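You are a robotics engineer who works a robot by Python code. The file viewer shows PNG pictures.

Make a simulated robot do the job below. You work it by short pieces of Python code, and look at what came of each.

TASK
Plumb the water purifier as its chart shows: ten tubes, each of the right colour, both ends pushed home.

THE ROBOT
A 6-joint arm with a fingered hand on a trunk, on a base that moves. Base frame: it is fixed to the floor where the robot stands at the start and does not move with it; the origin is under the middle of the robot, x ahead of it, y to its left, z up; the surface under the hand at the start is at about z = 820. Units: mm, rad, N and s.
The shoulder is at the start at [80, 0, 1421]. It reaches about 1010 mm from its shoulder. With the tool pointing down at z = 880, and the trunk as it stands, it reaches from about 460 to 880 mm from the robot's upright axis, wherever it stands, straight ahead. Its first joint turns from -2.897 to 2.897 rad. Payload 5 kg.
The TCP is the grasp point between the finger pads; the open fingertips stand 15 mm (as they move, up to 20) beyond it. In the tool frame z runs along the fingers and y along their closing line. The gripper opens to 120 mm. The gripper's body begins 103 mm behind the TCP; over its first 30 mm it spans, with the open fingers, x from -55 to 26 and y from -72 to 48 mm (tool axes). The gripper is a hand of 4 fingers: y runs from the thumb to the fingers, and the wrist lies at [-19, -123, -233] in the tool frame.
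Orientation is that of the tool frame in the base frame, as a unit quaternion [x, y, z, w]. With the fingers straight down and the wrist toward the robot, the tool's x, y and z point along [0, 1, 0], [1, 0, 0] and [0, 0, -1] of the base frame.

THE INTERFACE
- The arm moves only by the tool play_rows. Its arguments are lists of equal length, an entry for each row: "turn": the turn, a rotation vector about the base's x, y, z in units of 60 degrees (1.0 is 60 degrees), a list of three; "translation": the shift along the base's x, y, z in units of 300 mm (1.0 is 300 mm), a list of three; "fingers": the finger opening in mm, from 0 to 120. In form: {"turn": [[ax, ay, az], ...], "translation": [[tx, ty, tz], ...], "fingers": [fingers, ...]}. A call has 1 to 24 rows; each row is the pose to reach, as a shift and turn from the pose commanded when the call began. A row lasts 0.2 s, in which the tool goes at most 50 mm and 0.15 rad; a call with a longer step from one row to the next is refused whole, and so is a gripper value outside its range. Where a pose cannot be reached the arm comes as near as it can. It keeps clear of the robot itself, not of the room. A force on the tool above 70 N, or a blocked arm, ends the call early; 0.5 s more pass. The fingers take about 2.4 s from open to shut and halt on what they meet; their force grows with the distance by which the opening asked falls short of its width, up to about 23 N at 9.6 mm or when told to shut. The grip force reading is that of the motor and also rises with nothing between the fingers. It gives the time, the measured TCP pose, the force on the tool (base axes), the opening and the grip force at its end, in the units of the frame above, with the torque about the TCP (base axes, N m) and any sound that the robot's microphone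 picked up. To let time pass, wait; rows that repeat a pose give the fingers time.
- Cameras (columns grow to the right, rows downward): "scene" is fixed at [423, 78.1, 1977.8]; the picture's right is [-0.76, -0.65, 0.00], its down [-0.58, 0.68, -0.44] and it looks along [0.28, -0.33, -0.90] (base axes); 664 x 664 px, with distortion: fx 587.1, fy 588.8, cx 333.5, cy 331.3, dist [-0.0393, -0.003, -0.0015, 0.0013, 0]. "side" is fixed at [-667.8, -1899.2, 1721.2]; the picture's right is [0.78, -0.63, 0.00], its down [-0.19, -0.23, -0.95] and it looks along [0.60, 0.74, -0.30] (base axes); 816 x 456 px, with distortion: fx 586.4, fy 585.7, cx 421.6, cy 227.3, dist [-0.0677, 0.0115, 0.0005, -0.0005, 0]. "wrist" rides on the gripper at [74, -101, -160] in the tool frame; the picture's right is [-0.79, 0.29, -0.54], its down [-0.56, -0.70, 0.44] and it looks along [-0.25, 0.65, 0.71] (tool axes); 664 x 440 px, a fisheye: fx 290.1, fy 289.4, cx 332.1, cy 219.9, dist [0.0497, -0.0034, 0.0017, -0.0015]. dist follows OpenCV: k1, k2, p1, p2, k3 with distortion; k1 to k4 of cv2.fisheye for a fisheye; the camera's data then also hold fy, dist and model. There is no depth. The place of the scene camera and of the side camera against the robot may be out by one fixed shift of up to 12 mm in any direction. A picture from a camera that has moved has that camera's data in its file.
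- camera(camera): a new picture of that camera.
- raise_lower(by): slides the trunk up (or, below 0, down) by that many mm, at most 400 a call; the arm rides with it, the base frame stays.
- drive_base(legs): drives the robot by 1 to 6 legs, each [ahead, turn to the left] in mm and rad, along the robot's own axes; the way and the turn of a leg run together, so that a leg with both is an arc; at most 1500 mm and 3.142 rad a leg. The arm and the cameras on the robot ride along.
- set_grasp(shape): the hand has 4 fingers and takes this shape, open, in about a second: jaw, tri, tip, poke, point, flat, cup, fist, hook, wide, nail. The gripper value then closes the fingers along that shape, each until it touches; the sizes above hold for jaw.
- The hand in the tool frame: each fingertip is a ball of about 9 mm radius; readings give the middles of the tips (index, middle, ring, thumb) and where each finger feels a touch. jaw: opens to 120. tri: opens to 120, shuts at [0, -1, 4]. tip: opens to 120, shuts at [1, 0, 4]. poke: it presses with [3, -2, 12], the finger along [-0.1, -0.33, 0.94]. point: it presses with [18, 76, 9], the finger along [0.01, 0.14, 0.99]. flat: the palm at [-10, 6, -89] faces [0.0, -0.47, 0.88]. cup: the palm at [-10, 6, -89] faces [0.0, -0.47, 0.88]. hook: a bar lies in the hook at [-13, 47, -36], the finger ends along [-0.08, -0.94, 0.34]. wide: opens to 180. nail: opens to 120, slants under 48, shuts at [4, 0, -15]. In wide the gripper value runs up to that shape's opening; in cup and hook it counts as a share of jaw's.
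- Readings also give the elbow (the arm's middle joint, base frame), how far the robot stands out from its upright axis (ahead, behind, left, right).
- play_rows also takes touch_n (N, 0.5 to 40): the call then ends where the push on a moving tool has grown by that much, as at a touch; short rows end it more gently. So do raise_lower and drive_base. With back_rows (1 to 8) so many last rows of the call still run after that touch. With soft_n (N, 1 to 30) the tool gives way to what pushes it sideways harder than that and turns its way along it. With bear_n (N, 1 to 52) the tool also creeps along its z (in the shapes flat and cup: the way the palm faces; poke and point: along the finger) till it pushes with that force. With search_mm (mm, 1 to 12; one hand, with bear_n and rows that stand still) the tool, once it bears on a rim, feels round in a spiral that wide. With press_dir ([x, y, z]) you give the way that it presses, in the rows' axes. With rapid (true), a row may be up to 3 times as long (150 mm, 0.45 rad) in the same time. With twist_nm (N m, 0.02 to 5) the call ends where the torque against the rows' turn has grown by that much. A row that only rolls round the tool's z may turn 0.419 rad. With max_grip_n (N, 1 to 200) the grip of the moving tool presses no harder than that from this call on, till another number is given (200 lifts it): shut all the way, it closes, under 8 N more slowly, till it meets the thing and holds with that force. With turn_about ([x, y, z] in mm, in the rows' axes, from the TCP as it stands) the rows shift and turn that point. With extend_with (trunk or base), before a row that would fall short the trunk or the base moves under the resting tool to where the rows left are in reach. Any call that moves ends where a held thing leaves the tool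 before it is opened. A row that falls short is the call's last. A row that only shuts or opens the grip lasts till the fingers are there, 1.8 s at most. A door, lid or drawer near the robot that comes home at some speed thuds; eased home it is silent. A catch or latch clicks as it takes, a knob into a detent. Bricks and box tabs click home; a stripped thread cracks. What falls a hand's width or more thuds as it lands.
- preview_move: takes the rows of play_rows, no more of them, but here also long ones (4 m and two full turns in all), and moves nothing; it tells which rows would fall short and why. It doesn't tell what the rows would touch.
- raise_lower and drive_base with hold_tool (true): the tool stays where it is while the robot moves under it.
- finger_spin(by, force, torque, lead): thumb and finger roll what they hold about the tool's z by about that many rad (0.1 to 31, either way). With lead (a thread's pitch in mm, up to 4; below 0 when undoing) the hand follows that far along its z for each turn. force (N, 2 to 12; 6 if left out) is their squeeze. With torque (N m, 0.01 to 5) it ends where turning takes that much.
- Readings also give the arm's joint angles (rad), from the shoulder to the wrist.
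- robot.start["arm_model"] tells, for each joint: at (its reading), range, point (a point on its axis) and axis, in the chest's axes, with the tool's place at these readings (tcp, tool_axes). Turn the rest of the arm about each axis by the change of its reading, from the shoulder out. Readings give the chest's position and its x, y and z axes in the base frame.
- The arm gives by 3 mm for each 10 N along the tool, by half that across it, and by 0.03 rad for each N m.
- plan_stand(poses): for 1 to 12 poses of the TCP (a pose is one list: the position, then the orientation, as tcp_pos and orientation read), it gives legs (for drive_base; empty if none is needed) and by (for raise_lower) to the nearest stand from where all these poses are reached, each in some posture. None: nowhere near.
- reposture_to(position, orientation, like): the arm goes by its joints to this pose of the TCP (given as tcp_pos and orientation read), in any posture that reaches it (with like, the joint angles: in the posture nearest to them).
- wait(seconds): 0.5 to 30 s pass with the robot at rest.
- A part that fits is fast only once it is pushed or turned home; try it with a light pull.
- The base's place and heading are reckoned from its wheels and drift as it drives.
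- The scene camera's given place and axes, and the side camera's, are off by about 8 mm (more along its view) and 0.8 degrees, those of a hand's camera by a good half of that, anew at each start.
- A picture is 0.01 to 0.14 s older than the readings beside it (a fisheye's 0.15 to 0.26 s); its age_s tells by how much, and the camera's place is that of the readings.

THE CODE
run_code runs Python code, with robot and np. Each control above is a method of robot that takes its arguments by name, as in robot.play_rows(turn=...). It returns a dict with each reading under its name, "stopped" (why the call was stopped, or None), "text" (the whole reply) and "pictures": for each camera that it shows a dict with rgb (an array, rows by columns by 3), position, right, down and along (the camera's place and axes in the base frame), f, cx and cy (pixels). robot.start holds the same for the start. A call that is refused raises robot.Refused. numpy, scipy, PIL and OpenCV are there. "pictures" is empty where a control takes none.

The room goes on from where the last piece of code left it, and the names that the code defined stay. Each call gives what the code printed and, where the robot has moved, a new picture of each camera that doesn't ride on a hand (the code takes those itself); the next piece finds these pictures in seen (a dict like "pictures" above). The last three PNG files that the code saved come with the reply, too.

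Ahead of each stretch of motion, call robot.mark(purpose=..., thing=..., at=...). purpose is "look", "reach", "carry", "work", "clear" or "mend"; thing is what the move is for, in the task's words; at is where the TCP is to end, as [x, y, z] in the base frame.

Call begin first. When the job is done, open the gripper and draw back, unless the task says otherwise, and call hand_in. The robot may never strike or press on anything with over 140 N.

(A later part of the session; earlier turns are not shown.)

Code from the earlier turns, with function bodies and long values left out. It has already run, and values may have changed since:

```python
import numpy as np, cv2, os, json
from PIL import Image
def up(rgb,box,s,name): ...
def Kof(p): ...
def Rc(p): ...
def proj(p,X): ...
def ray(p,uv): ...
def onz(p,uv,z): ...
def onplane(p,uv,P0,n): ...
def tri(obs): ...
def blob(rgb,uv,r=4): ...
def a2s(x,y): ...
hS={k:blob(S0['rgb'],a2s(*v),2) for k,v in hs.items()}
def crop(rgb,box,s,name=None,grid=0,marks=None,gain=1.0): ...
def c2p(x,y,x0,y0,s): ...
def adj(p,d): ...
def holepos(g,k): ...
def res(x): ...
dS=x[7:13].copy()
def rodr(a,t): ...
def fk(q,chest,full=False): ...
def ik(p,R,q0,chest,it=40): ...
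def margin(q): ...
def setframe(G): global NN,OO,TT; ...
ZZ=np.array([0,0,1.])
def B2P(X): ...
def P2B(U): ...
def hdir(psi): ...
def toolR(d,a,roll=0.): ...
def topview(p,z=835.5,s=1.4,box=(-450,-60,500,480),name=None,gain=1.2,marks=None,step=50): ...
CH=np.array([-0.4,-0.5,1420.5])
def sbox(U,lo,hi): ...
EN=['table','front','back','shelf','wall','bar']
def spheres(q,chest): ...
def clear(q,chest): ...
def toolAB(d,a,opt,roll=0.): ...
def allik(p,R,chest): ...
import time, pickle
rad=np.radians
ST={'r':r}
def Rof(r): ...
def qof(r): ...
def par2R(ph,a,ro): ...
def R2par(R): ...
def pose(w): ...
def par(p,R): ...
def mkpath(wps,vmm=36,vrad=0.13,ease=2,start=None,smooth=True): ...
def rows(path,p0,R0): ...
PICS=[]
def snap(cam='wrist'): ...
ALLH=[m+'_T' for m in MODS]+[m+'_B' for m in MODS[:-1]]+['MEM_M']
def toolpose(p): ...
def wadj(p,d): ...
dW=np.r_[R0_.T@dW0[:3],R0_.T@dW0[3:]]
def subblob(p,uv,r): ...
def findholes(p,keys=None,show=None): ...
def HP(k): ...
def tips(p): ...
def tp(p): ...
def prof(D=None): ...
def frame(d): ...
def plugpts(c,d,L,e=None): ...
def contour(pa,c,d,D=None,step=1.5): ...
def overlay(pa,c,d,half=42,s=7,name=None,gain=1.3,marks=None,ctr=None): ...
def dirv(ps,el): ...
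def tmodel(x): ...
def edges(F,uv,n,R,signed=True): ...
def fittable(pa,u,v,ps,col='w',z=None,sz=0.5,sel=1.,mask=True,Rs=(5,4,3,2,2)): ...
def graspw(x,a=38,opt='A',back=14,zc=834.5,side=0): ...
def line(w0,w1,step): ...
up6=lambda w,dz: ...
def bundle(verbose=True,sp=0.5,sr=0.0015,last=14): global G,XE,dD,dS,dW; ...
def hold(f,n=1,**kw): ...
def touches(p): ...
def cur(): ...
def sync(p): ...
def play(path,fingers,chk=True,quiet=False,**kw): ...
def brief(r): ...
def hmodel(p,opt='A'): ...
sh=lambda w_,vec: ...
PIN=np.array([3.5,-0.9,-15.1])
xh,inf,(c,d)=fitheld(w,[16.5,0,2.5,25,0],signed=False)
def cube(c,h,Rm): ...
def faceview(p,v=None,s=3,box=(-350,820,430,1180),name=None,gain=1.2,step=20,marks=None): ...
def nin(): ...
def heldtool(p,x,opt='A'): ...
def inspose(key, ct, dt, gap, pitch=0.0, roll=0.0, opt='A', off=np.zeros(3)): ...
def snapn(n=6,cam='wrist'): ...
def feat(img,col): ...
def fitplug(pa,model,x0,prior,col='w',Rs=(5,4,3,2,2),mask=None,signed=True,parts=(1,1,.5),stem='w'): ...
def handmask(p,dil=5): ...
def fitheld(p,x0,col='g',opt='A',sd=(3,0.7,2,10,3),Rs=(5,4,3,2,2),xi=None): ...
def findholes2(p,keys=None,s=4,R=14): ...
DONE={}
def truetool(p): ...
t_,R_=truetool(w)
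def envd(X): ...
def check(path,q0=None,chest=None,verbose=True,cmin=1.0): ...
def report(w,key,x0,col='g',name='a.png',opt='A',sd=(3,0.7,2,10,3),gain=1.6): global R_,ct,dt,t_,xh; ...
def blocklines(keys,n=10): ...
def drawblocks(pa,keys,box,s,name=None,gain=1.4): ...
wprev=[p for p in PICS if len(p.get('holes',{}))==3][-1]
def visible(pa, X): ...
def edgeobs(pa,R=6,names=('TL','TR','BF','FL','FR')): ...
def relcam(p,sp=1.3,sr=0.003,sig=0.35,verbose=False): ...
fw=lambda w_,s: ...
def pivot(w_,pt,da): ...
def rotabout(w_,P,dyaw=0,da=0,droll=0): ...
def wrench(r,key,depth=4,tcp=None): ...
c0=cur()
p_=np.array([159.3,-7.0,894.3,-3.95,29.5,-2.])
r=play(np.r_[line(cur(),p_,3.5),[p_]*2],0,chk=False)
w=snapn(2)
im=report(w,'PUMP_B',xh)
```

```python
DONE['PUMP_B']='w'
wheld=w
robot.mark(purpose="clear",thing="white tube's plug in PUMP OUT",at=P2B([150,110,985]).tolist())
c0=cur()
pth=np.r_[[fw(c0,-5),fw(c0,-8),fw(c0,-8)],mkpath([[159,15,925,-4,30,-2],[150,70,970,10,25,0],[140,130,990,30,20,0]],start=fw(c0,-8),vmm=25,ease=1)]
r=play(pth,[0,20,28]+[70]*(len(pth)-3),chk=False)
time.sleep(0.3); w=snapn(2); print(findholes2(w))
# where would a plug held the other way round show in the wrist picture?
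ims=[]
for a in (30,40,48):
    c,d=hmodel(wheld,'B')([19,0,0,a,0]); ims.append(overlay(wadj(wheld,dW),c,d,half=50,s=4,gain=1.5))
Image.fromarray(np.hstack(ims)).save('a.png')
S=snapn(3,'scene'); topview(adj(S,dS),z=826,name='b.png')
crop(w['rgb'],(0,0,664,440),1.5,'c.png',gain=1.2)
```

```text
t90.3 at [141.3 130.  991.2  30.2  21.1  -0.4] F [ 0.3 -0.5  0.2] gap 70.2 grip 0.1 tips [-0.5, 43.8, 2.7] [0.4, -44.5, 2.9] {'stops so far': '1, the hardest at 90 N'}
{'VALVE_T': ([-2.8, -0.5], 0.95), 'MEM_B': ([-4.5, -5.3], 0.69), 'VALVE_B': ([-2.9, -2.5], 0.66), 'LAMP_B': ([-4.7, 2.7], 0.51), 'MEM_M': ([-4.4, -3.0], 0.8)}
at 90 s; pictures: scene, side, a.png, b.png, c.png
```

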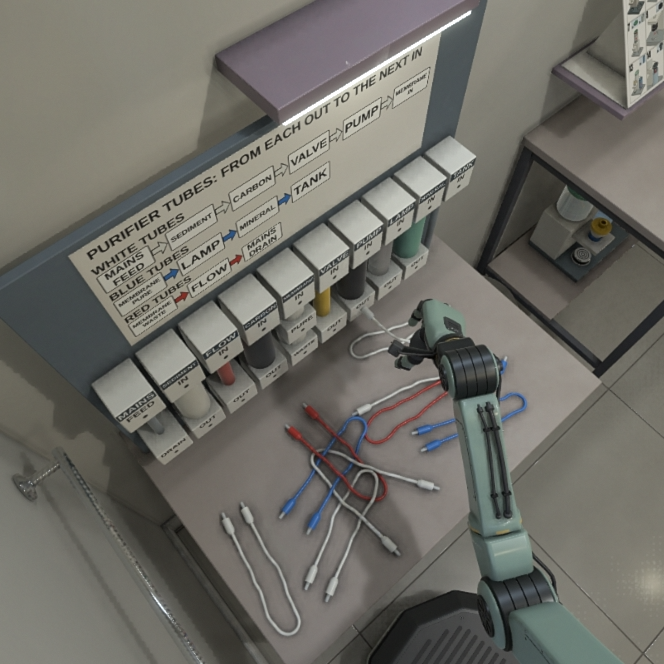

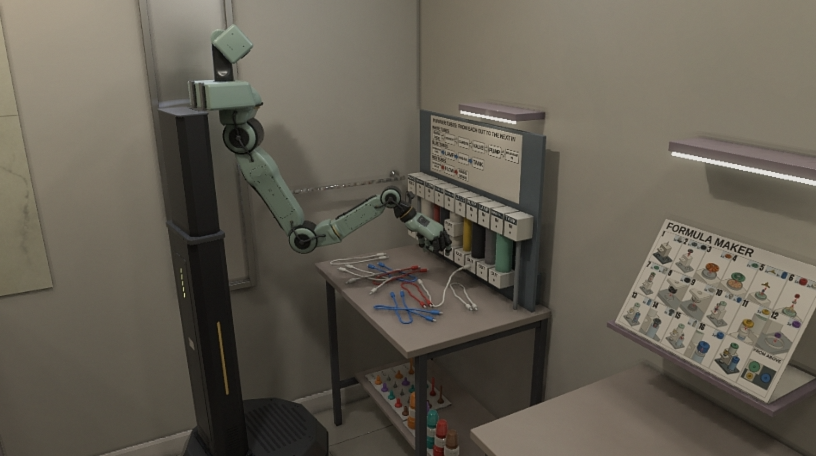

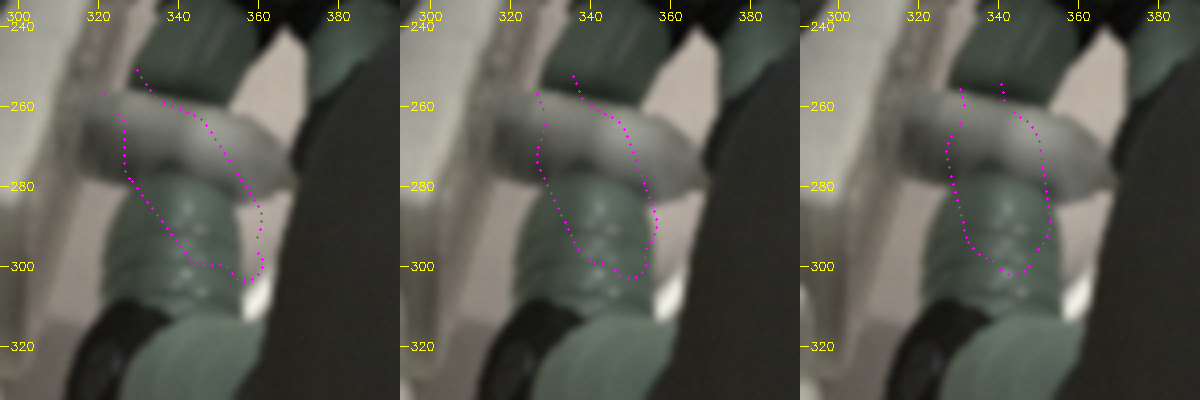

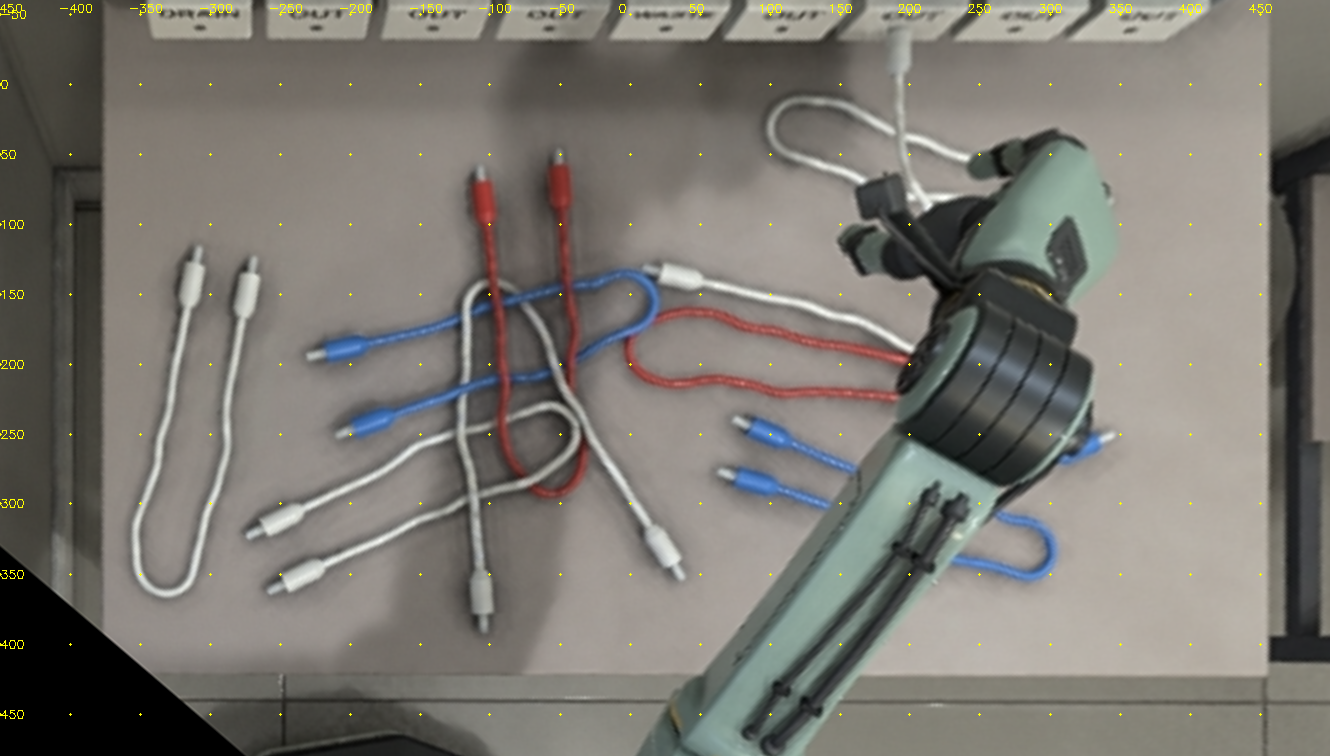

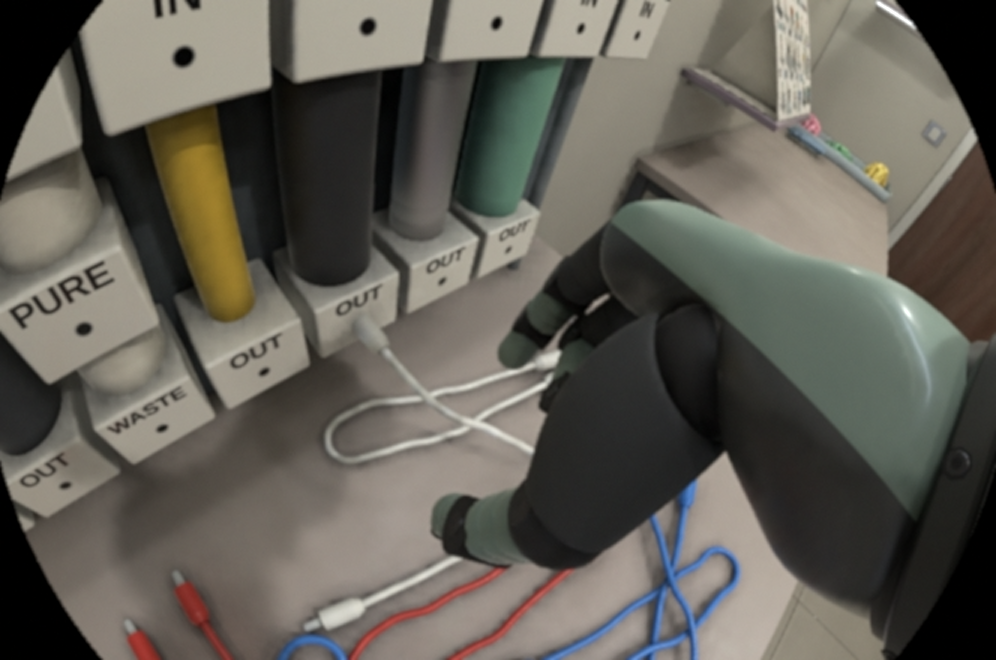

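```python
ZP=827.3
def feas(w_,dzs=(-240,-180,-120,-60,0,60,120),q0=None):
    s=''
    for dz in dzs:
        ch=CH+[0,0,dz]; q=allik(*pose(w_),ch)
        if q is None: s+=f' {dz}:--'; continue
        m=margin(q); S_=spheres(q,ch); D=envd(S_[:,:3])-S_[:,3:]; D[22:,0]=99
        s+=f' {dz}:m{m.min():.2f}j{m.argmin()}c{D.min():.0f}q7={q[5]:.1f}'
    return s
PL={'W1a*':(295,95,-42),'W2b':(25,133,78),'R1a':(228,190,-97),'R1a*':(228,170,-70),'R1b':(222,229,-97),'R1b*':(222,229,-80),'B1b':(75,281,74),'B2a':(285,212,-28),'B2b':(330,258,-68),
'R2a':(-50,62,0),'B3a':(-215,192,103),'W4a':(-260,315,115),'W3a':(30,340,-148),'W3b':(-105,376,180),'W5a':(-269,138,-7),'W5b':(-309,130,-8)}
for k,(u,v,ps) in PL.items(): print(k.ljust(5),feas(graspw([u,v,ZP,ps],a=27,back=17,zc=830)))
ct0=PIN+17*np.array([np.cos(rad(28)),0,np.sin(rad(28))]); dt0=np.array([np.cos(rad(28)),0,np.sin(rad(28))])
for k in ['TANK_T','MIN_B','PUMP_T','VALVE_B','MEM_M','MEM_T','FLOW_T','SED_B','MAINS_B','MAINS_T']: print(k.ljust(7),feas(inspose(k,ct0,dt0,-14,roll=25 if k[:3] in('MAI','SED') else 0)))
print(relcam(w,verbose=True)[1])
```

```text
W1a*   -240:m0.33j4c38q7=1.9 -180:m0.43j4c38q7=2.0 -120:m0.56j4c38q7=2.1 -60:m0.50j2c38q7=2.3 0:-- 60:-- 120:--
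W2b    -240:m0.35j4c29q7=0.0 -180:m0.48j4c38q7=-0.1 -120:m0.61j4c38q7=-0.1 -60:m0.74j4c38q7=-0.2 0:m0.89j4c38q7=-0.4 60:m0.94j2c38q7=-0.5 120:m0.54j2c38q7=-0.8
R1a    -240:m-0.20j4c19q7=2.8 -180:m-0.02j4c19q7=2.9 -120:-- -60:-- 0:-- 60:-- 120:--
R1a*   -240:m-0.08j4c38q7=2.2 -180:m0.02j4c38q7=2.4 -120:m0.14j4c38q7=2.5 -60:m0.30j4c38q7=2.6 0:-- 60:-- 120:--
R1b    -240:m-0.31j4c38q7=2.6 -180:m-0.20j4c38q7=2.8 -120:m-0.05j4c38q7=2.9 -60:-- 0:-- 60:-- 120:--
R1b*   -240:m-0.23j4c26q7=2.3 -180:m-0.13j4c38q7=2.4 -120:m-0.02j4c38q7=2.5 -60:m0.12j4c38q7=2.7 0:m0.16j5c38q7=2.8 60:-- 120:--
B1b    -240:m0.15j4c38q7=-0.0 -180:m0.28j4c38q7=-0.1 -120:m0.42j4c38q7=-0.2 -60:m0.55j4c38q7=-0.4 0:m0.68j4c38q7=-0.5 60:m0.82j4c38q7=-0.6 120:m0.96j4c38q7=-0.7
B2a    -240:m0.31j4c27q7=1.4 -180:m0.43j4c38q7=1.5 -120:m0.56j4c38q7=1.6 -60:m0.69j4c38q7=1.7 0:m0.83j4c38q7=1.8 60:m0.97j2c38q7=2.0 120:m0.59j2c38q7=2.2
B2b    -240:m0.02j4c26q7=2.0 -180:m0.11j4c38q7=2.1 -120:m0.22j4c38q7=2.2 -60:m0.34j4c38q7=2.3 0:m0.50j4c38q7=2.5 60:-- 120:--
R2a    -240:m0.27j4c4q7=1.5 -180:m0.39j4c38q7=1.6 -120:m0.51j4c38q7=1.7 -60:m0.64j4c38q7=1.8 0:m0.78j4c38q7=1.9 60:m0.92j4c38q7=2.1 120:m0.53j2c38q7=2.3
B3a    -240:m0.24j4c20q7=0.0 -180:m0.37j4c38q7=-0.1 -120:m0.50j4c38q7=-0.2 -60:m0.64j4c38q7=-0.3 0:m0.78j4c38q7=-0.4 60:m0.92j4c38q7=-0.5 120:m0.99j2c38q7=-0.7
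W4a    -240:m0.08j4c38q7=0.0 -180:m0.22j4c38q7=-0.1 -120:m0.37j4c38q7=-0.3 -60:m0.50j4c38q7=-0.4 0:m0.64j4c38q7=-0.5 60:m0.77j4c38q7=-0.6 120:m0.90j4c38q7=-0.7
W3a    -240:m-0.84j4c13q7=-2.1 -180:m-0.70j4c38q7=-2.2 -120:m-0.55j4c38q7=-2.2 -60:m-0.37j4c38q7=-2.3 0:m-0.17j4c38q7=-2.3 60:-- 120:--
W3b    -240:m-0.61j4c15q7=-0.8 -180:m-0.53j4c38q7=-1.1 -120:m-0.42j4c38q7=-1.3 -60:m-0.29j4c38q7=-1.4 0:m-0.15j4c38q7=-1.6 60:m0.02j4c38q7=-1.7 120:m0.24j4c38q7=-1.8
W5a    -240:m-0.06j4c24q7=1.8 -180:m0.03j4c32q7=2.0 -120:m0.14j4c32q7=2.1 -60:m0.25j4c32q7=2.2 0:m0.38j4c32q7=2.4 60:m0.50j5c32q7=2.5 120:m0.27j5c23q7=2.7
W5b    -240:m-0.08j4c-10q7=1.9 -180:m0.01j4c-10q7=2.1 -120:m0.12j4c-10q7=2.2 -60:m0.23j4c-10q7=2.3 0:m0.37j4c-10q7=2.4 60:m0.39j5c-10q7=2.6 120:--
TANK_T   -240:m0.61j4c9q7=1.1 -180:m0.66j4c9q7=1.1 -120:m0.73j4c9q7=1.1 -60:m0.77j2c9q7=1.1 0:m0.69j2c9q7=1.2 60:m0.53j2c9q7=1.2 120:--
MIN_B    -240:m0.68j4c9q7=1.2 -180:m0.79j4c9q7=1.2 -120:m0.88j2c9q7=1.3 -60:m0.70j2c9q7=1.4 0:m0.30j2c9q7=1.6 60:-- 120:--
PUMP_T   -240:m0.17j4c8q7=1.1 -180:m0.24j4c8q7=1.2 -120:m0.32j4c8q7=1.2 -60:m0.41j4c8q7=1.3 0:m0.52j4c8q7=1.3 60:m0.64j4c8q7=1.4 120:m0.77j4c8q7=1.5
VALVE_B  -240:m0.36j4c7q7=1.3 -180:m0.47j4c7q7=1.4 -120:m0.59j4c7q7=1.5 -60:m0.72j4c7q7=1.6 0:m0.85j4c7q7=1.7 60:m0.84j2c7q7=1.8 120:m0.44j2c7q7=2.1
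MEM_M    -240:m0.14j4c8q7=1.3 -180:m0.23j4c8q7=1.4 -120:m0.32j4c8q7=1.4 -60:m0.43j4c8q7=1.5 0:m0.55j4c8q7=1.6 60:m0.67j4c8q7=1.7 120:m0.81j4c8q7=1.8
MEM_T    -240:m0.03j4c7q7=1.2 -180:m0.09j4c7q7=1.3 -120:m0.17j4c7q7=1.3 -60:m0.26j4c7q7=1.4 0:m0.36j4c7q7=1.5 60:m0.47j4c7q7=1.5 120:m0.59j4c7q7=1.6
FLOW_T   -240:m-0.04j4c7q7=1.3 -180:m0.01j4c7q7=1.4 -120:m0.08j4c7q7=1.5 -60:m0.15j4c7q7=1.6 0:m0.24j4c7q7=1.7 60:m0.34j4c7q7=1.7 120:m0.45j4c7q7=1.8
SED_B    -240:m0.06j4c7q7=1.8 -180:m0.17j4c7q7=1.9 -120:m0.30j4c7q7=1.9 -60:m0.44j4c7q7=2.0 0:m0.59j4c7q7=2.0 60:m0.75j4c7q7=2.1 120:m0.69j2c7q7=2.2
MAINS_B  -240:m0.07j4c6q7=1.9 -180:m0.18j4c6q7=2.0 -120:m0.30j4c6q7=2.0 -60:m0.44j4c6q7=2.1 0:m0.59j4c6q7=2.2 60:m0.76j4c6q7=2.2 120:m0.47j2c6q7=2.3
MAINS_T  -240:m-0.18j4c6q7=1.8 -180:m-0.13j4c6q7=1.9 -120:m-0.05j4c6q7=1.9 -60:m0.04j4c6q7=1.9 0:m0.14j4c6q7=2.0 60:m0.26j4c6q7=2.0 120:m0.39j4c6q7=2.1
edges {np.str_('TR'): (0.7, 39), np.str_('FL'): (0.57, 27), np.str_('BF'): (0.03, 94), np.str_('TL'): (0.17, 29), np.str_('FR'): (-0.2, 46)} e [ 2.19 -0.36  0.25  0.02  0.04 -1.06] sd [0.4  0.32 0.26]
[ 2.19 -0.36  0.25  0.    0.   -0.02]
at 90 s; pictures: none, as the robot has not moved
```

```python
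w2=snapn(2); print(par(*tp(w)),par(*tp(w2)),np.abs(w2['rgb']-w['rgb']).mean()); print(findholes2(w2)); print(relcam(w2,verbose=True,sr=0.006)[1]); print(par(*truetool(w2)),cur())
for i,p in enumerate(PICS):
    if i in (0,1,2,4,5,6) or p is wprev:
        findholes2(p); e=relcam(p,sp=2,sr=0.006)[1]; print(i,par(*tp(p)).round(0),len(p['holes']),e*[1,1,1,57,57,57])
```

```text
[140.75 128.94 989.86  30.43  21.22  -0.47] [140.75 128.94 989.86  30.43  21.22  -0.47] 6.366717437933552
{'VALVE_T': ([-2.8, -0.5], 0.95), 'MEM_B': ([-4.5, -5.3], 0.69), 'VALVE_B': ([-2.9, -2.5], 0.65), 'LAMP_B': ([-4.7, 2.7], 0.51), 'MEM_M': ([-4.4, -3.0], 0.79)}
edges {np.str_('TR'): (0.75, 39), np.str_('FL'): (0.47, 26), np.str_('BF'): (0.04, 94), np.str_('TL'): (0.14, 29), np.str_('FR'): (-0.06, 46)} e [ 2.51  0.29  0.29 -0.01  0.07 -1.23] sd [0.42 0.32 0.27]
[ 2.51  0.29  0.29 -0.    0.   -0.02]
[141.45 128.43 990.06  29.36  21.2   -0.44] [140. 130. 990.  30.  20.   0.]
0 [201. 163. 978.  99.   0.  -0.] 6 [-0.12 -0.27  0.16  0.02 -0.03  0.01]
1 [ 69.  96. 877.  87.  38.  -0.] 7 [ 0.6  -0.2  -0.49  0.13  0.14  0.06]
2 [ 63.  88. 835.  85.  38.   0.] 7 [-0.1   0.03  0.85 -0.07  0.12 -0.02]
4 [ 62.  91. 863.  85.  38.   0.] 7 [ 1.24 -0.03 -0.32 -0.01  0.05 -0.06]
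5 [ 57.  89. 824.  87.  27.  -0.] 8 [ 0.88  0.48  1.04 -0.01  0.1   0.06]
6 [ 61.  76. 839.  87.  27.  -0.] 6 [ 0.44  0.84 -1.1  -0.01  0.06  0.15]
17 [161.  33. 898.  -1.  26.   0.] 2 [ 2.27  2.6  -2.02 -0.29  0.44 -0.26]
at 90 s; pictures: none, as the robot has not moved
```

```python
S=snapn(4,'scene')
print({k:(blob(S['rgb'],hS[k],2)-hS[k]).round(2).tolist() for k in hS if k not in('PUMP_B',)})
pr,_=relcam(w2,sr=0.006)
drawblocks(wadj(w2,dW),ALLH,np.array([0,0,460,340]),2.5,'a.png')
# plugs on the table as an independent check
for nm,pa_ in (('given',wadj(w2,dW)),('refined',pr)):
    print(nm,fittable(pa_,-50,62,0,'r',z=832,sz=.1)[0],fittable(pa_,22,133,78,'w',Rs=(7,5,3,2))[0])
print('earlier',fittable(relcam(PICS[1])[0],-50,62,0,'r',z=832,sz=.1)[0],'scene',fittable(adj(S,dS),22,133,78,'w',Rs=(3,2,2),mask=False)[0],fittable(adj(S,dS),-50,62,0,'r',z=832,Rs=(3,2,2),mask=False)[0])
```

```text
{'MAINS_T': [0.0, -0.01], 'SED_T': [-0.01, 0.0], 'FLOW_T': [0.01, -0.01], 'CARB_T': [-0.0, 0.01], 'MEM_T': [-0.01, 0.02], 'VALVE_T': [0.0, -0.01], 'PUMP_T': [0.02, -0.02], 'LAMP_T': [0.0, -0.01], 'MIN_T': [-0.01, 0.0], 'TANK_T': [0.01, -0.02], 'MAINS_B': [-0.02, 0.0], 'SED_B': [-0.0, 0.0], 'FLOW_B': [0.01, -0.0], 'CARB_B': [0.1, -0.09], 'MEM_B': [-0.01, 0.0], 'VALVE_B': [0.01, -0.0], 'LAMP_B': [-0.0, 0.01], 'MIN_B': [0.02, -0.02], 'MEM_M': [0.01, -0.01]}
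given [-53.91  67.3  832.     1.82  -0.02] [ 20.42 138.1  827.3   77.93  -0.01]
refined [-52.3   62.9  832.     0.55  -0.02] [ 20.54 135.32 827.3   76.68  -0.01]
earlier [-52.56  61.63 832.    -0.91  -0.04] scene [ 22.45 134.64 827.3   76.29   0.01] [-51.85  62.8  832.     2.96  -0.  ]
at 90 s; pictures: a.png
```

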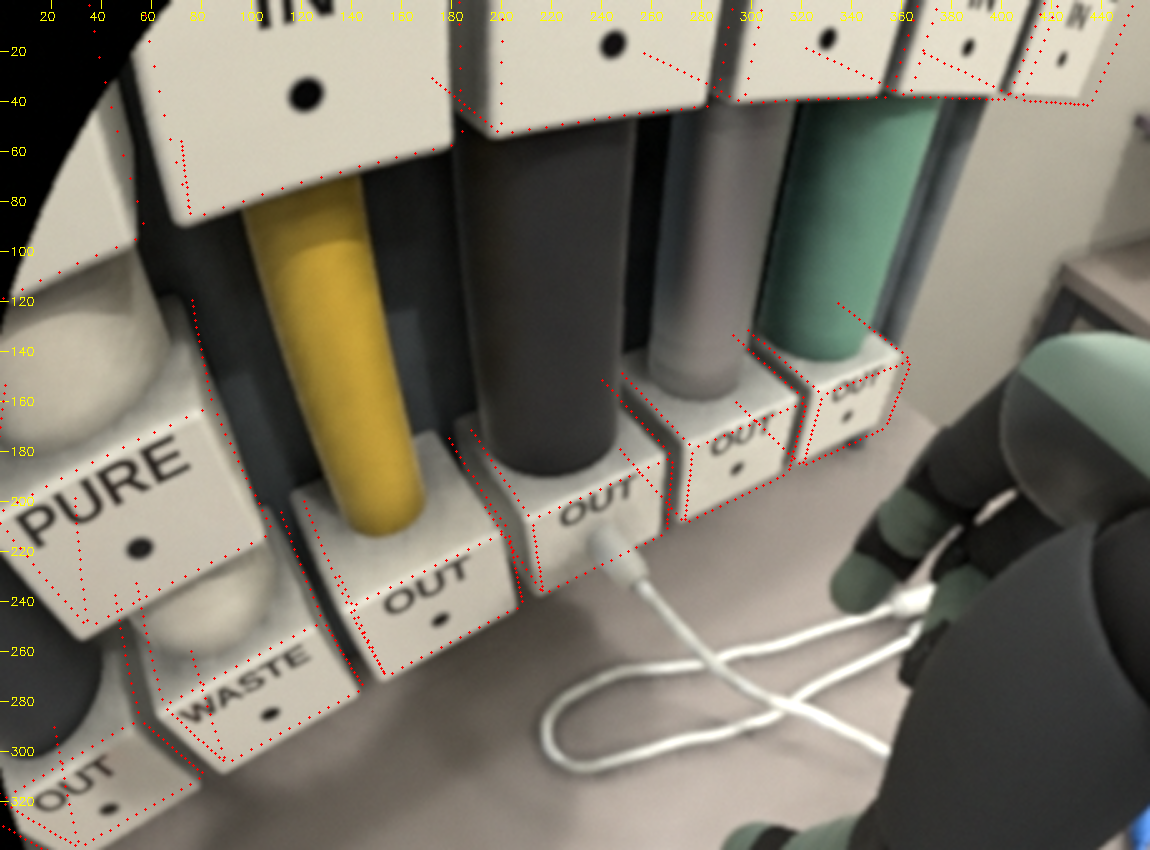

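```python
relcam.__defaults__=(1.8,0.007,0.35,False)
def ptw(u,v,z,ph,a,ro,pt):
    R=par2R(ph,a,ro); return np.r_[B2P(P2B([u,v,z])-R@np.array(pt)),ph,a,ro]
TH70=np.array([0.4,-44.5,2.9]); IX70=np.array([-0.5,43.8,2.7])
def trunk(by,**kw):
    r=robot.raise_lower(by=by,**kw); ST['r']=r
    if not kw.get('hold_tool'): ST['cmd']=cur()+[0,0,by,0,0,0]
    brief(r); return r
def look(n=2,wait=0.25):
    time.sleep(wait); p=snapn(n); findholes2(p); p['cam'],e=relcam(p); t,R=truetool(p); p['true']=par(t,R)
    print('true',p['true'].round(1),'cmd',cur().round(1),'holes',len(p['holes'])); return p
ST['cmd']=par(*truetool(w2))
hv=ptw(258,72,872,-20,10,-12,TH70)
robot.mark(purpose="reach",thing="white tube for VALVE OUT, its leg",at=P2B(hv[:3]).tolist())
r=trunk(-60)
r=play(mkpath([[230,135,930,0,15,-5],hv],vmm=28),70)
w=look()
topview(w['cam'],z=823,s=3.5,box=(100,-20,420,240),name='a.png',step=20)
S=snapn(2,'scene'); topview(adj(S,dS),z=823,s=3,box=(100,-20,420,280),name='b.png',step=20)
```

```text
t91.6 at [141.  130.6 931.5  30.1  20.9  -0.4] F [ 0.6 -0.8 -2.1] gap 70.2 grip 0.0 tips [-0.5, 43.8, 2.7] [0.4, -44.5, 2.9] {'stops so far': '1, the hardest at 90 N'}
rows 10 ik True margin (0.52, 2, 9) clear (2.4, (0, 'front'), 9) dq 0.24 q_end [ 0.56  0.92  0.56 -0.87 -1.33  1.71]
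t94.1 at [297.3  88.5 883.3 -19.2   9.8 -11.4] F [ 2.3 -0.3  0.2] gap 70.2 grip 0.1 tips [-0.5, 43.8, 2.7] [0.4, -44.5, 2.9] {'stops so far': '1, the hardest at 90 N'}
true [297.5  88.7 882.2 -19.1   9.5 -11.5] cmd [298.1  87.5 884.  -20.   10.  -12. ] holes 1
at 94 s; pictures: scene, side, a.png, b.png
```

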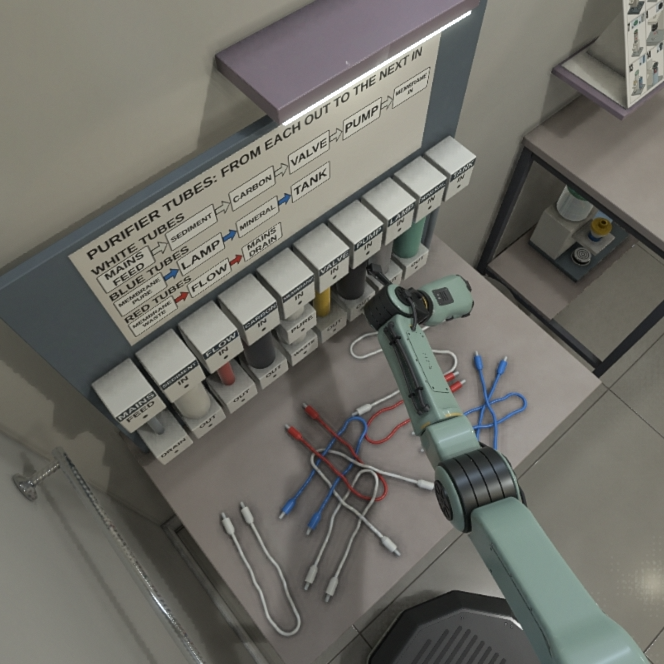

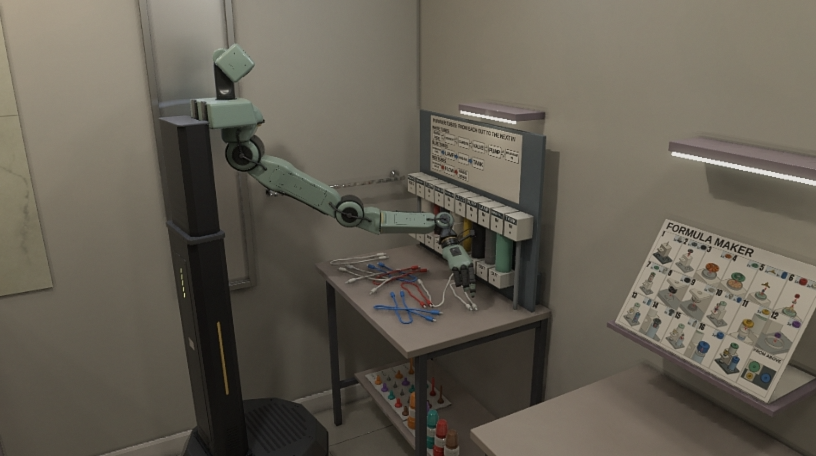

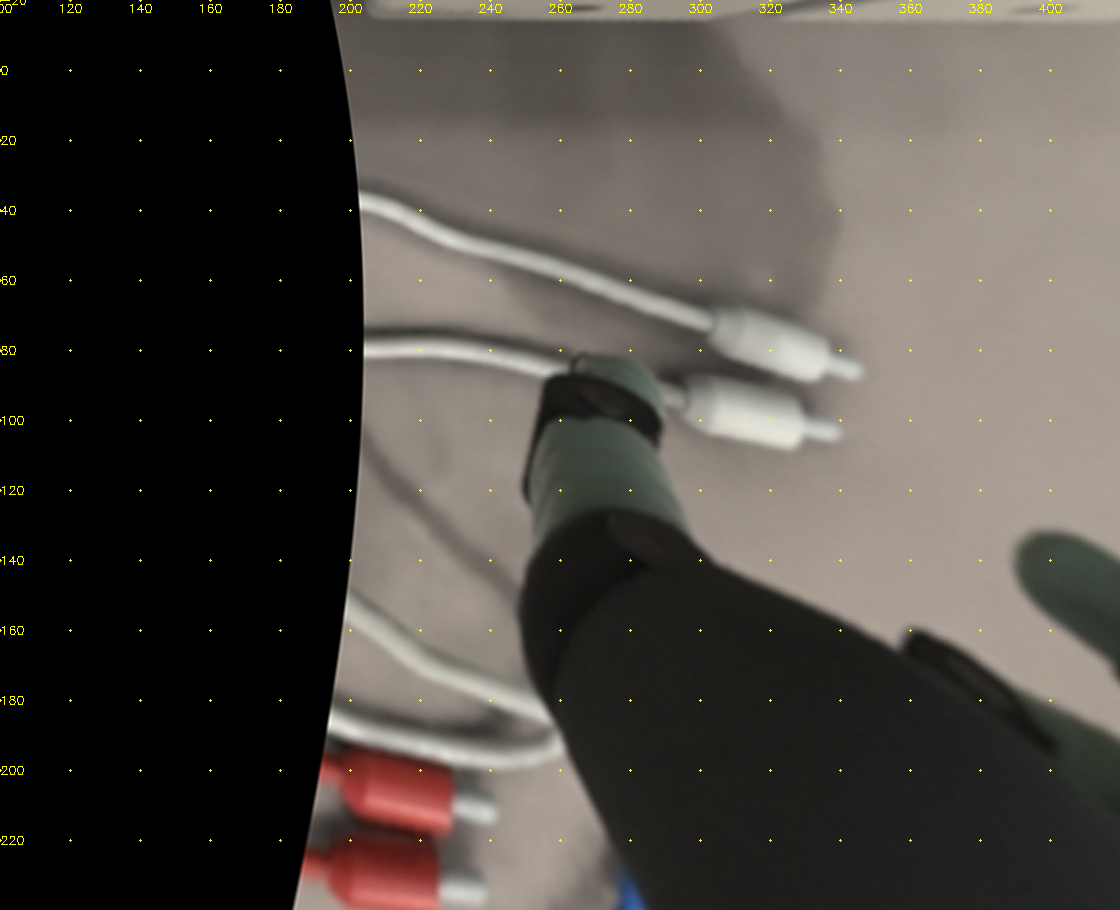

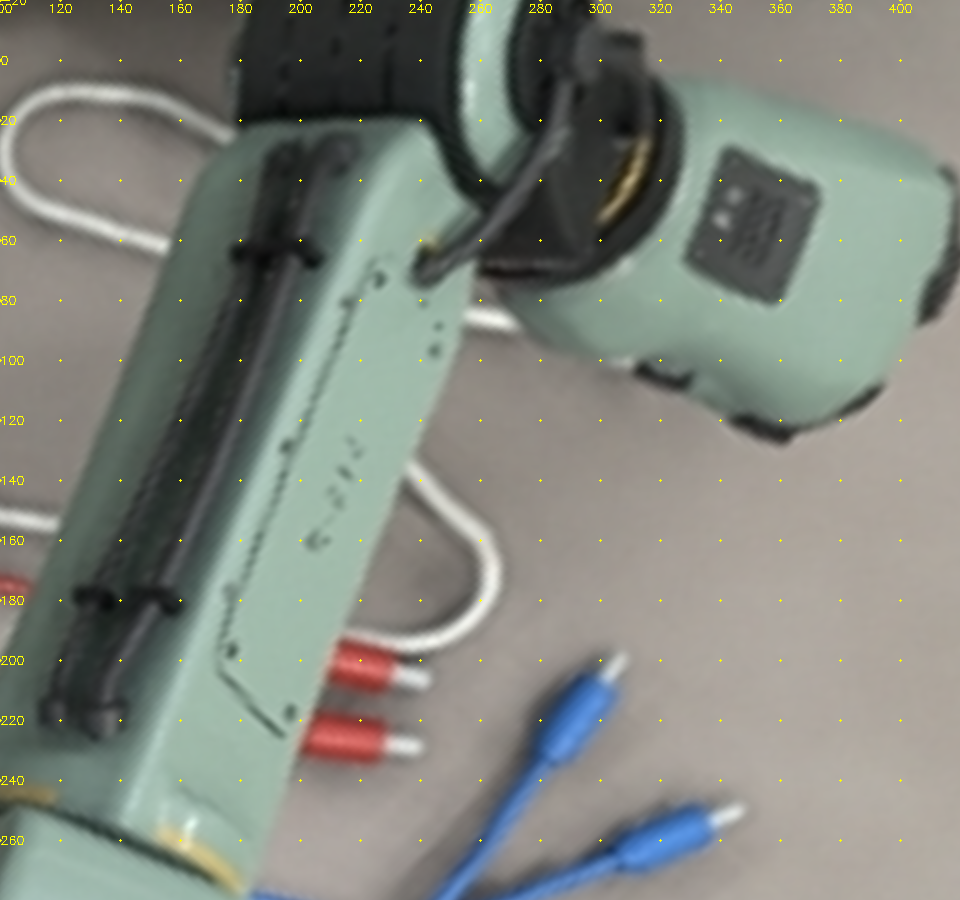

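```python
def check(path,q0=None,chest=None,verbose=True,cmin=1.0,hard=6.0):
    q=qof(ST['r']) if q0 is None else q0; ch=np.array(ST['r']['chest position']) if chest is None else chest
    wf=(1e9,); wh=(1e9,); mm=(1e9,); okall=True; dq=0
    for i,w in enumerate(path):
        q1,ok=ik(*pose(w),q,ch); okall&=ok; dq=max(dq,np.abs(q1-q).max()); q=q1
        S=spheres(q,ch); D=envd(S[:,:3])-S[:,3:]; m=margin(q)
        a,b=np.unravel_index(D[:22].argmin(),D[:22].shape)
        if D[a,b]<wh[0]: wh=(round(float(D[a,b]),1),int(a)-10,EN[b],i)
        a,b=np.unravel_index(D[22:].argmin(),D[22:].shape)
        if D[22+a,b]<wf[0]: wf=(round(float(D[22+a,b]),1),int(a)+12,EN[b],i)
        if m.min()<mm[0]: mm=(round(float(m.min()),2),int(m.argmin()),i)
    if verbose: print(f'rows {len(path)} ik {okall} margin {mm} hard {wh} fingers {wf} dq {dq:.2f} q_end {q}')
    return okall and mm[0]>0.03 and wh[0]>hard and wf[0]>cmin-8 and dq<0.6, q
ST['cmd']=w['true'].copy()
g=ptw(250,68,834.5,-15,20,-12,TH70)
pth=mkpath([up6(g,22),g],vmm=12,vrad=0.08,ease=1); check(pth)
robot.mark(purpose="work",thing="white tube's front leg, draw it clear",at=P2B(ptw(250,152,832,-15,20,-12,TH70)[:3]).tolist())
r=play(pth,70,chk=False)
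r=play(line(g,up6(g,-7),1.0),70,touch_n=1.5,chk=False)
```

```text
rows 5 ik True margin (0.63, 2, 0) hard (7.0, 0, 'front', 0) fingers (22.6, 14, 'table', 4) dq 0.11 q_end [ 0.57  0.72  0.81 -0.87 -1.15  1.72]
t95.5 at [291.4  79.9 848.5 -14.8  20.1 -12.2] F [ 0.3 -0.5 -0.7] gap 70.2 grip 0.0 tips [-0.5, 43.8, 2.7] [0.4, -44.5, 2.9] {'stops so far': '1, the hardest at 90 N'}
t97.2 at [292.7  81.3 844.9 -14.9  20.1 -12. ] F [1.2 1.1 1.1] gap 70.2 grip 0.1 tips [-0.5, 43.8, 2.7] [-2.2, -45.0, 1.6] touch [None, None, None, [-8.6, -48.2, 12.4]] STOP stopped in row 6: the force on the tool changed by as much as was asked; the commanded pose now lies on the ro {'stops so far': '1, the hardest at 90 N'}
at 97 s; pictures: scene, side
```

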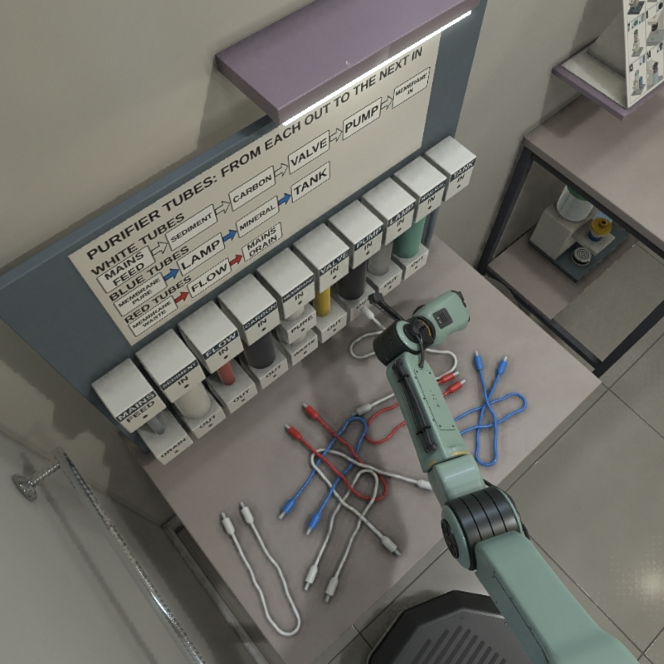

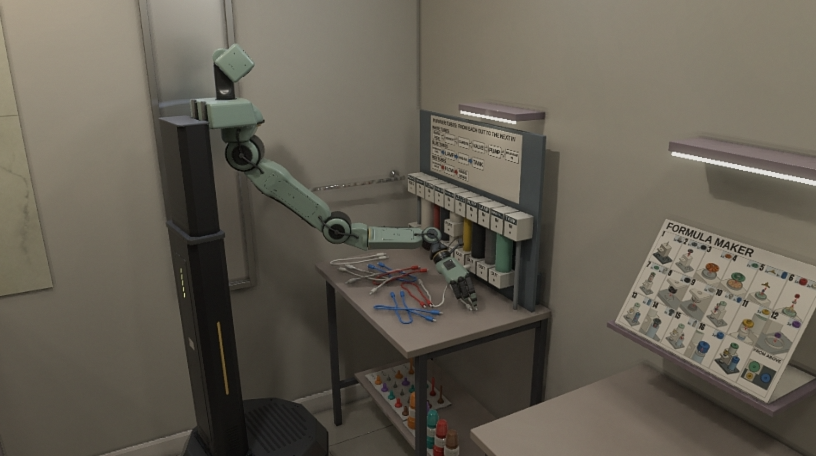

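```python
ST['cmd']=up6(g,-3.0); c0=cur()
pth=mkpath([c0+[0,10,0.7,0,0,0],c0+[2,86,0.7,0,0,0]],vmm=13,ease=1,smooth=False)
r=play(pth,70)
w=look()
topview(w['cam'],z=824,s=3.5,box=(180,20,420,240),name='a.png',step=20)
```

```text
rows 8 ik True margin (0.78, 4, 7) hard (36.0, 0, 'front', 0) fingers (20.0, 14, 'table', 0) dq 0.08 q_end [ 0.63  0.46  1.25 -0.79 -1.23  1.53]
t99.3 at [294.6 168.2 845.5 -14.8  20.2 -12.1] F [-0.9 -0.8  1. ] gap 70.2 grip 0.0 tips [-0.5, 43.8, 2.7] [1.0, -45.2, 2.3] {'stops so far': '1, the hardest at 90 N'}
true [294.  166.6 844.7 -14.8  20.2 -12.1] cmd [293.2 166.4 844.  -15.   20.  -12. ] holes 1
at 99 s; pictures: scene, side, a.png
```

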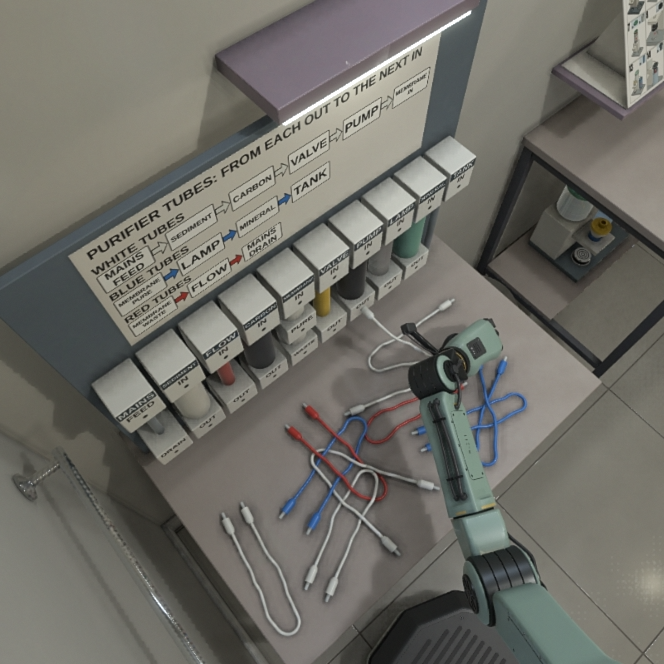

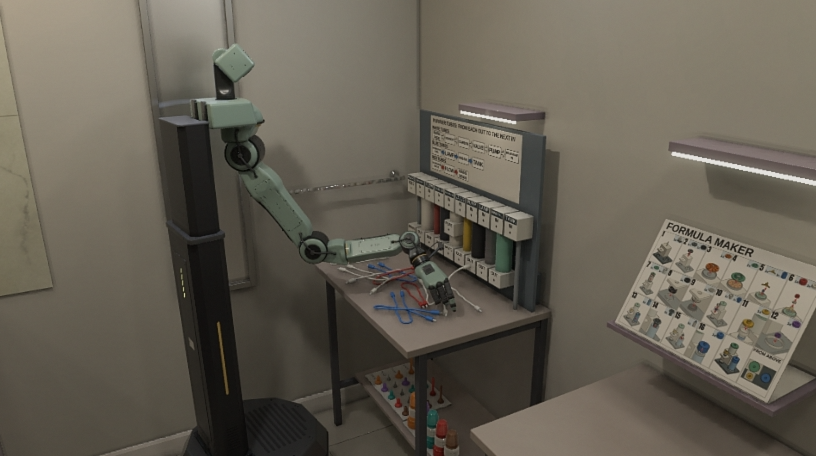

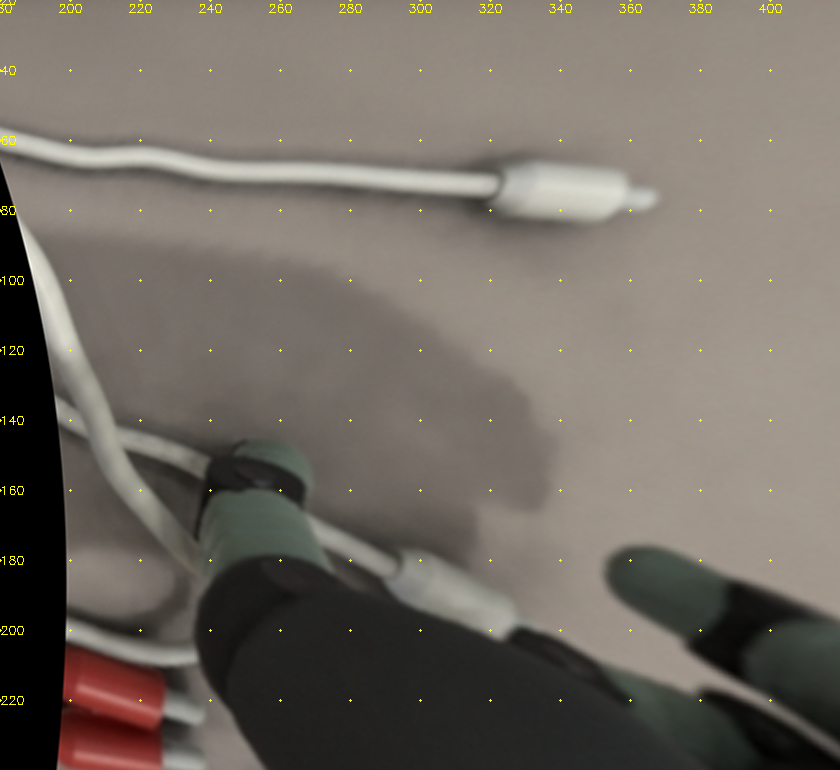

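```python
xf,inf=fittable(w['cam'],358,76,-93); print(xf,inf['rms'])
ST['cmd']=w['true'].copy()
PIN=np.array([3.8,-1.2,-15.6])
g=graspw(xf,a=35,opt='B',back=18,zc=831); print(g)
robot.mark(purpose="reach",thing="white tube for VALVE OUT, first end",at=P2B(g[:3]).tolist())
c0=cur()
pth=mkpath([c0+[5,-10,50,5,0,5],[335,120,900,60,-15,0],up6(g,45),up6(g,26)],vmm=25,vrad=0.14)
r=play(pth,np.r_[70,70,70,np.full(len(pth)-3,23)])
w=look()
xf,inf=fittable(w['cam'],*xf[[0,1,3]]); print(xf,inf['rms'],inf['W'])
a=topview(w['cam'],z=826,s=3,box=(230,0,420,160),step=20); b=overlay(w['cam'],*tmodel(xf),half=40,s=6)
Image.fromarray(np.hstack([a,b])).save('a.png')
```

```text
[347.75  76.73 827.25 -94.78  -0.09] 0.41
[341.93  75.03 820.4   85.22 -35.     0.  ]
rows 17 ik True margin (0.75, 4, 3) hard (30.9, 9, 'front', 16) fingers (10.1, 15, 'front', 15) dq 0.20 q_end [ 0.76  0.72  0.86 -0.15 -0.73 -0.66]
t103.1 at [341.7  76.9 848.4  84.8 -35.2  -0.2] F [-0.1  0.3 -0.2] gap 23.5 grip 0.0 tips [4.1, 20.8, -15.7] [3.1, -22.0, -17.0] {'stops so far': '1, the hardest at 90 N'}
true [341.5  74.9 847.6  85.  -35.1  -0.4] cmd [341.9  75.  846.4  85.2 -35.    0. ] holes 1
[347.4   75.85 827.3  -93.16  -0.02] 0.38 35.0
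at 103 s; pictures: scene, side, a.png
```

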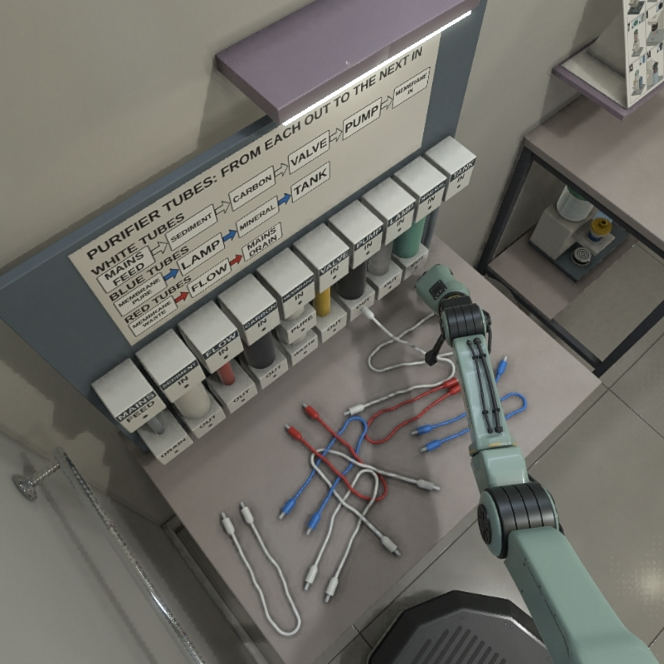

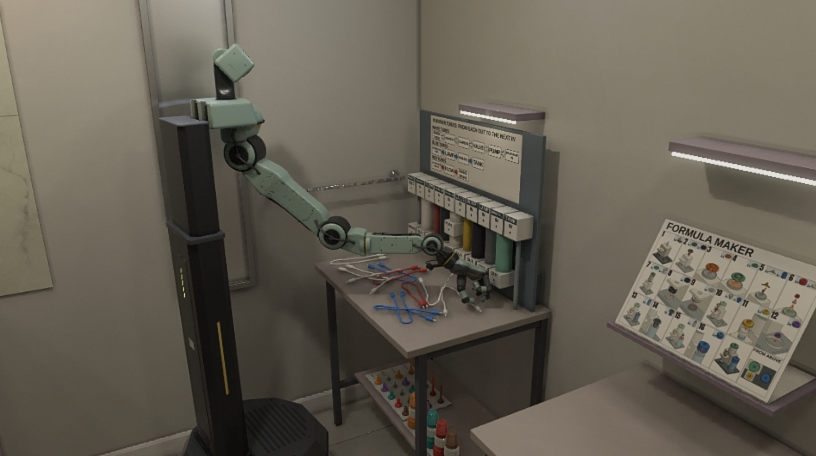

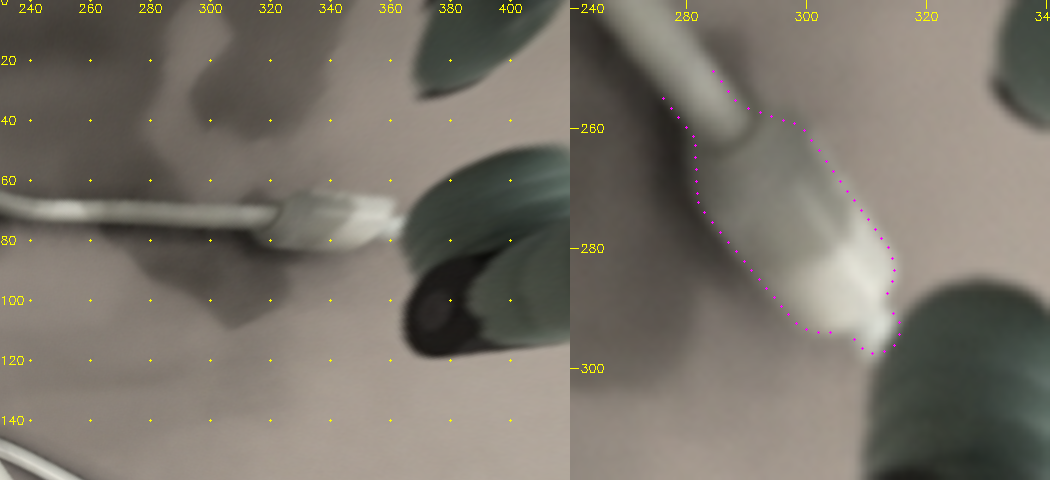

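```python
def descend(g,f=22,pre=3.5):
    r=play(mkpath([up6(g,pre)],vmm=10,ease=1),f,quiet=True)
    r=play(line(up6(g,pre),up6(g,-6),1.2),f,touch_n=2.5,chk=False)
    return r
ST['cmd']=w['true'].copy()
g=graspw(xf,a=35,opt='B',back=18,zc=831)
r=descend(g,23)
r=hold(0,2,bear_n=3,press_dir=[0,0,-1],max_grip_n=5)
r=hold(0,1,max_grip_n=200)
w=look()
print(B2P(tips(w))[[0,3]],touches(w))
xh,inf,(c,d)=fitheld(w,[18,0,1,35,0],opt='B'); print(xh,inf['rms'],inf['W'],inf['sd'])
overlay(wadj(w,dW),c,d,half=40,s=6,name='a.png',gain=1.6)
```

```text
t104.4 at [341.9  76.8 825.   86.8 -34.8   0.2] F [ 0.3  0.1 -0.8] gap 23.5 grip 0.1 tips [4.1, 20.8, -15.7] [3.1, -22.0, -17.0] {'stops so far': '1, the hardest at 90 N'}
t106.0 at [341.9  74.5 820.1  86.8 -34.8   0.1] F [0.2 0.8 1.1] gap 23.5 grip 0.0 tips [4.1, 20.8, -15.7] [3.1, -22.0, -17.0] touch [[8.9, 14.3, -5.7], None, None, None] STOP stopped in row 6: the force on the tool changed by as much as was asked; the commanded pose now lies on the ro {'stops so far': '1, the hardest at 90 N'}
t107.7 at [341.2  74.6 821.4  86.8 -34.8   0.1] F [ 0.1 -0.6  3.1] mean [-0.  -0.5  2.6] gap 9.7 grip 5.2 tips [5.2, 12.1, -15.4] [2.1, -16.2, -16.5] touch [[4.3, 5.7, -9.8], None, None, [3.0, -8.2, -12.7]] {'stops so far': '1, the hardest at 90 N'}
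t108.4 at [341.1  74.6 821.5  86.9 -34.9   0.1] F [2.1 0.3 4.8] mean [-0.6 -0.5  3.3] gap 8.2 grip 22.7 tips [6.6, 11.6, -14.0] [1.6, -16.5, -17.4] touch [[3.0, 6.6, -8.8], None, None, [0.7, -8.8, -9.5]] {'stops so far': '1, the hardest at 90 N'}
true [342.4  73.5 823.4  87.1 -34.9  -0.1] cmd [341.1  74.6 821.5  86.9 -34.9   0.1] holes 1
[[331.48  62.06 830.58]
 [332.14  90.23 836.22]] [array([337.1,  67.4, 828.4]), None, None, array([337.8,  82.8, 830.2])]
[17.58 -0.09  2.4  37.43  0.02] 0.58 10.0 [1.96 0.45 0.52 3.32 1.97]
at 109 s; pictures: scene, side, a.png
```

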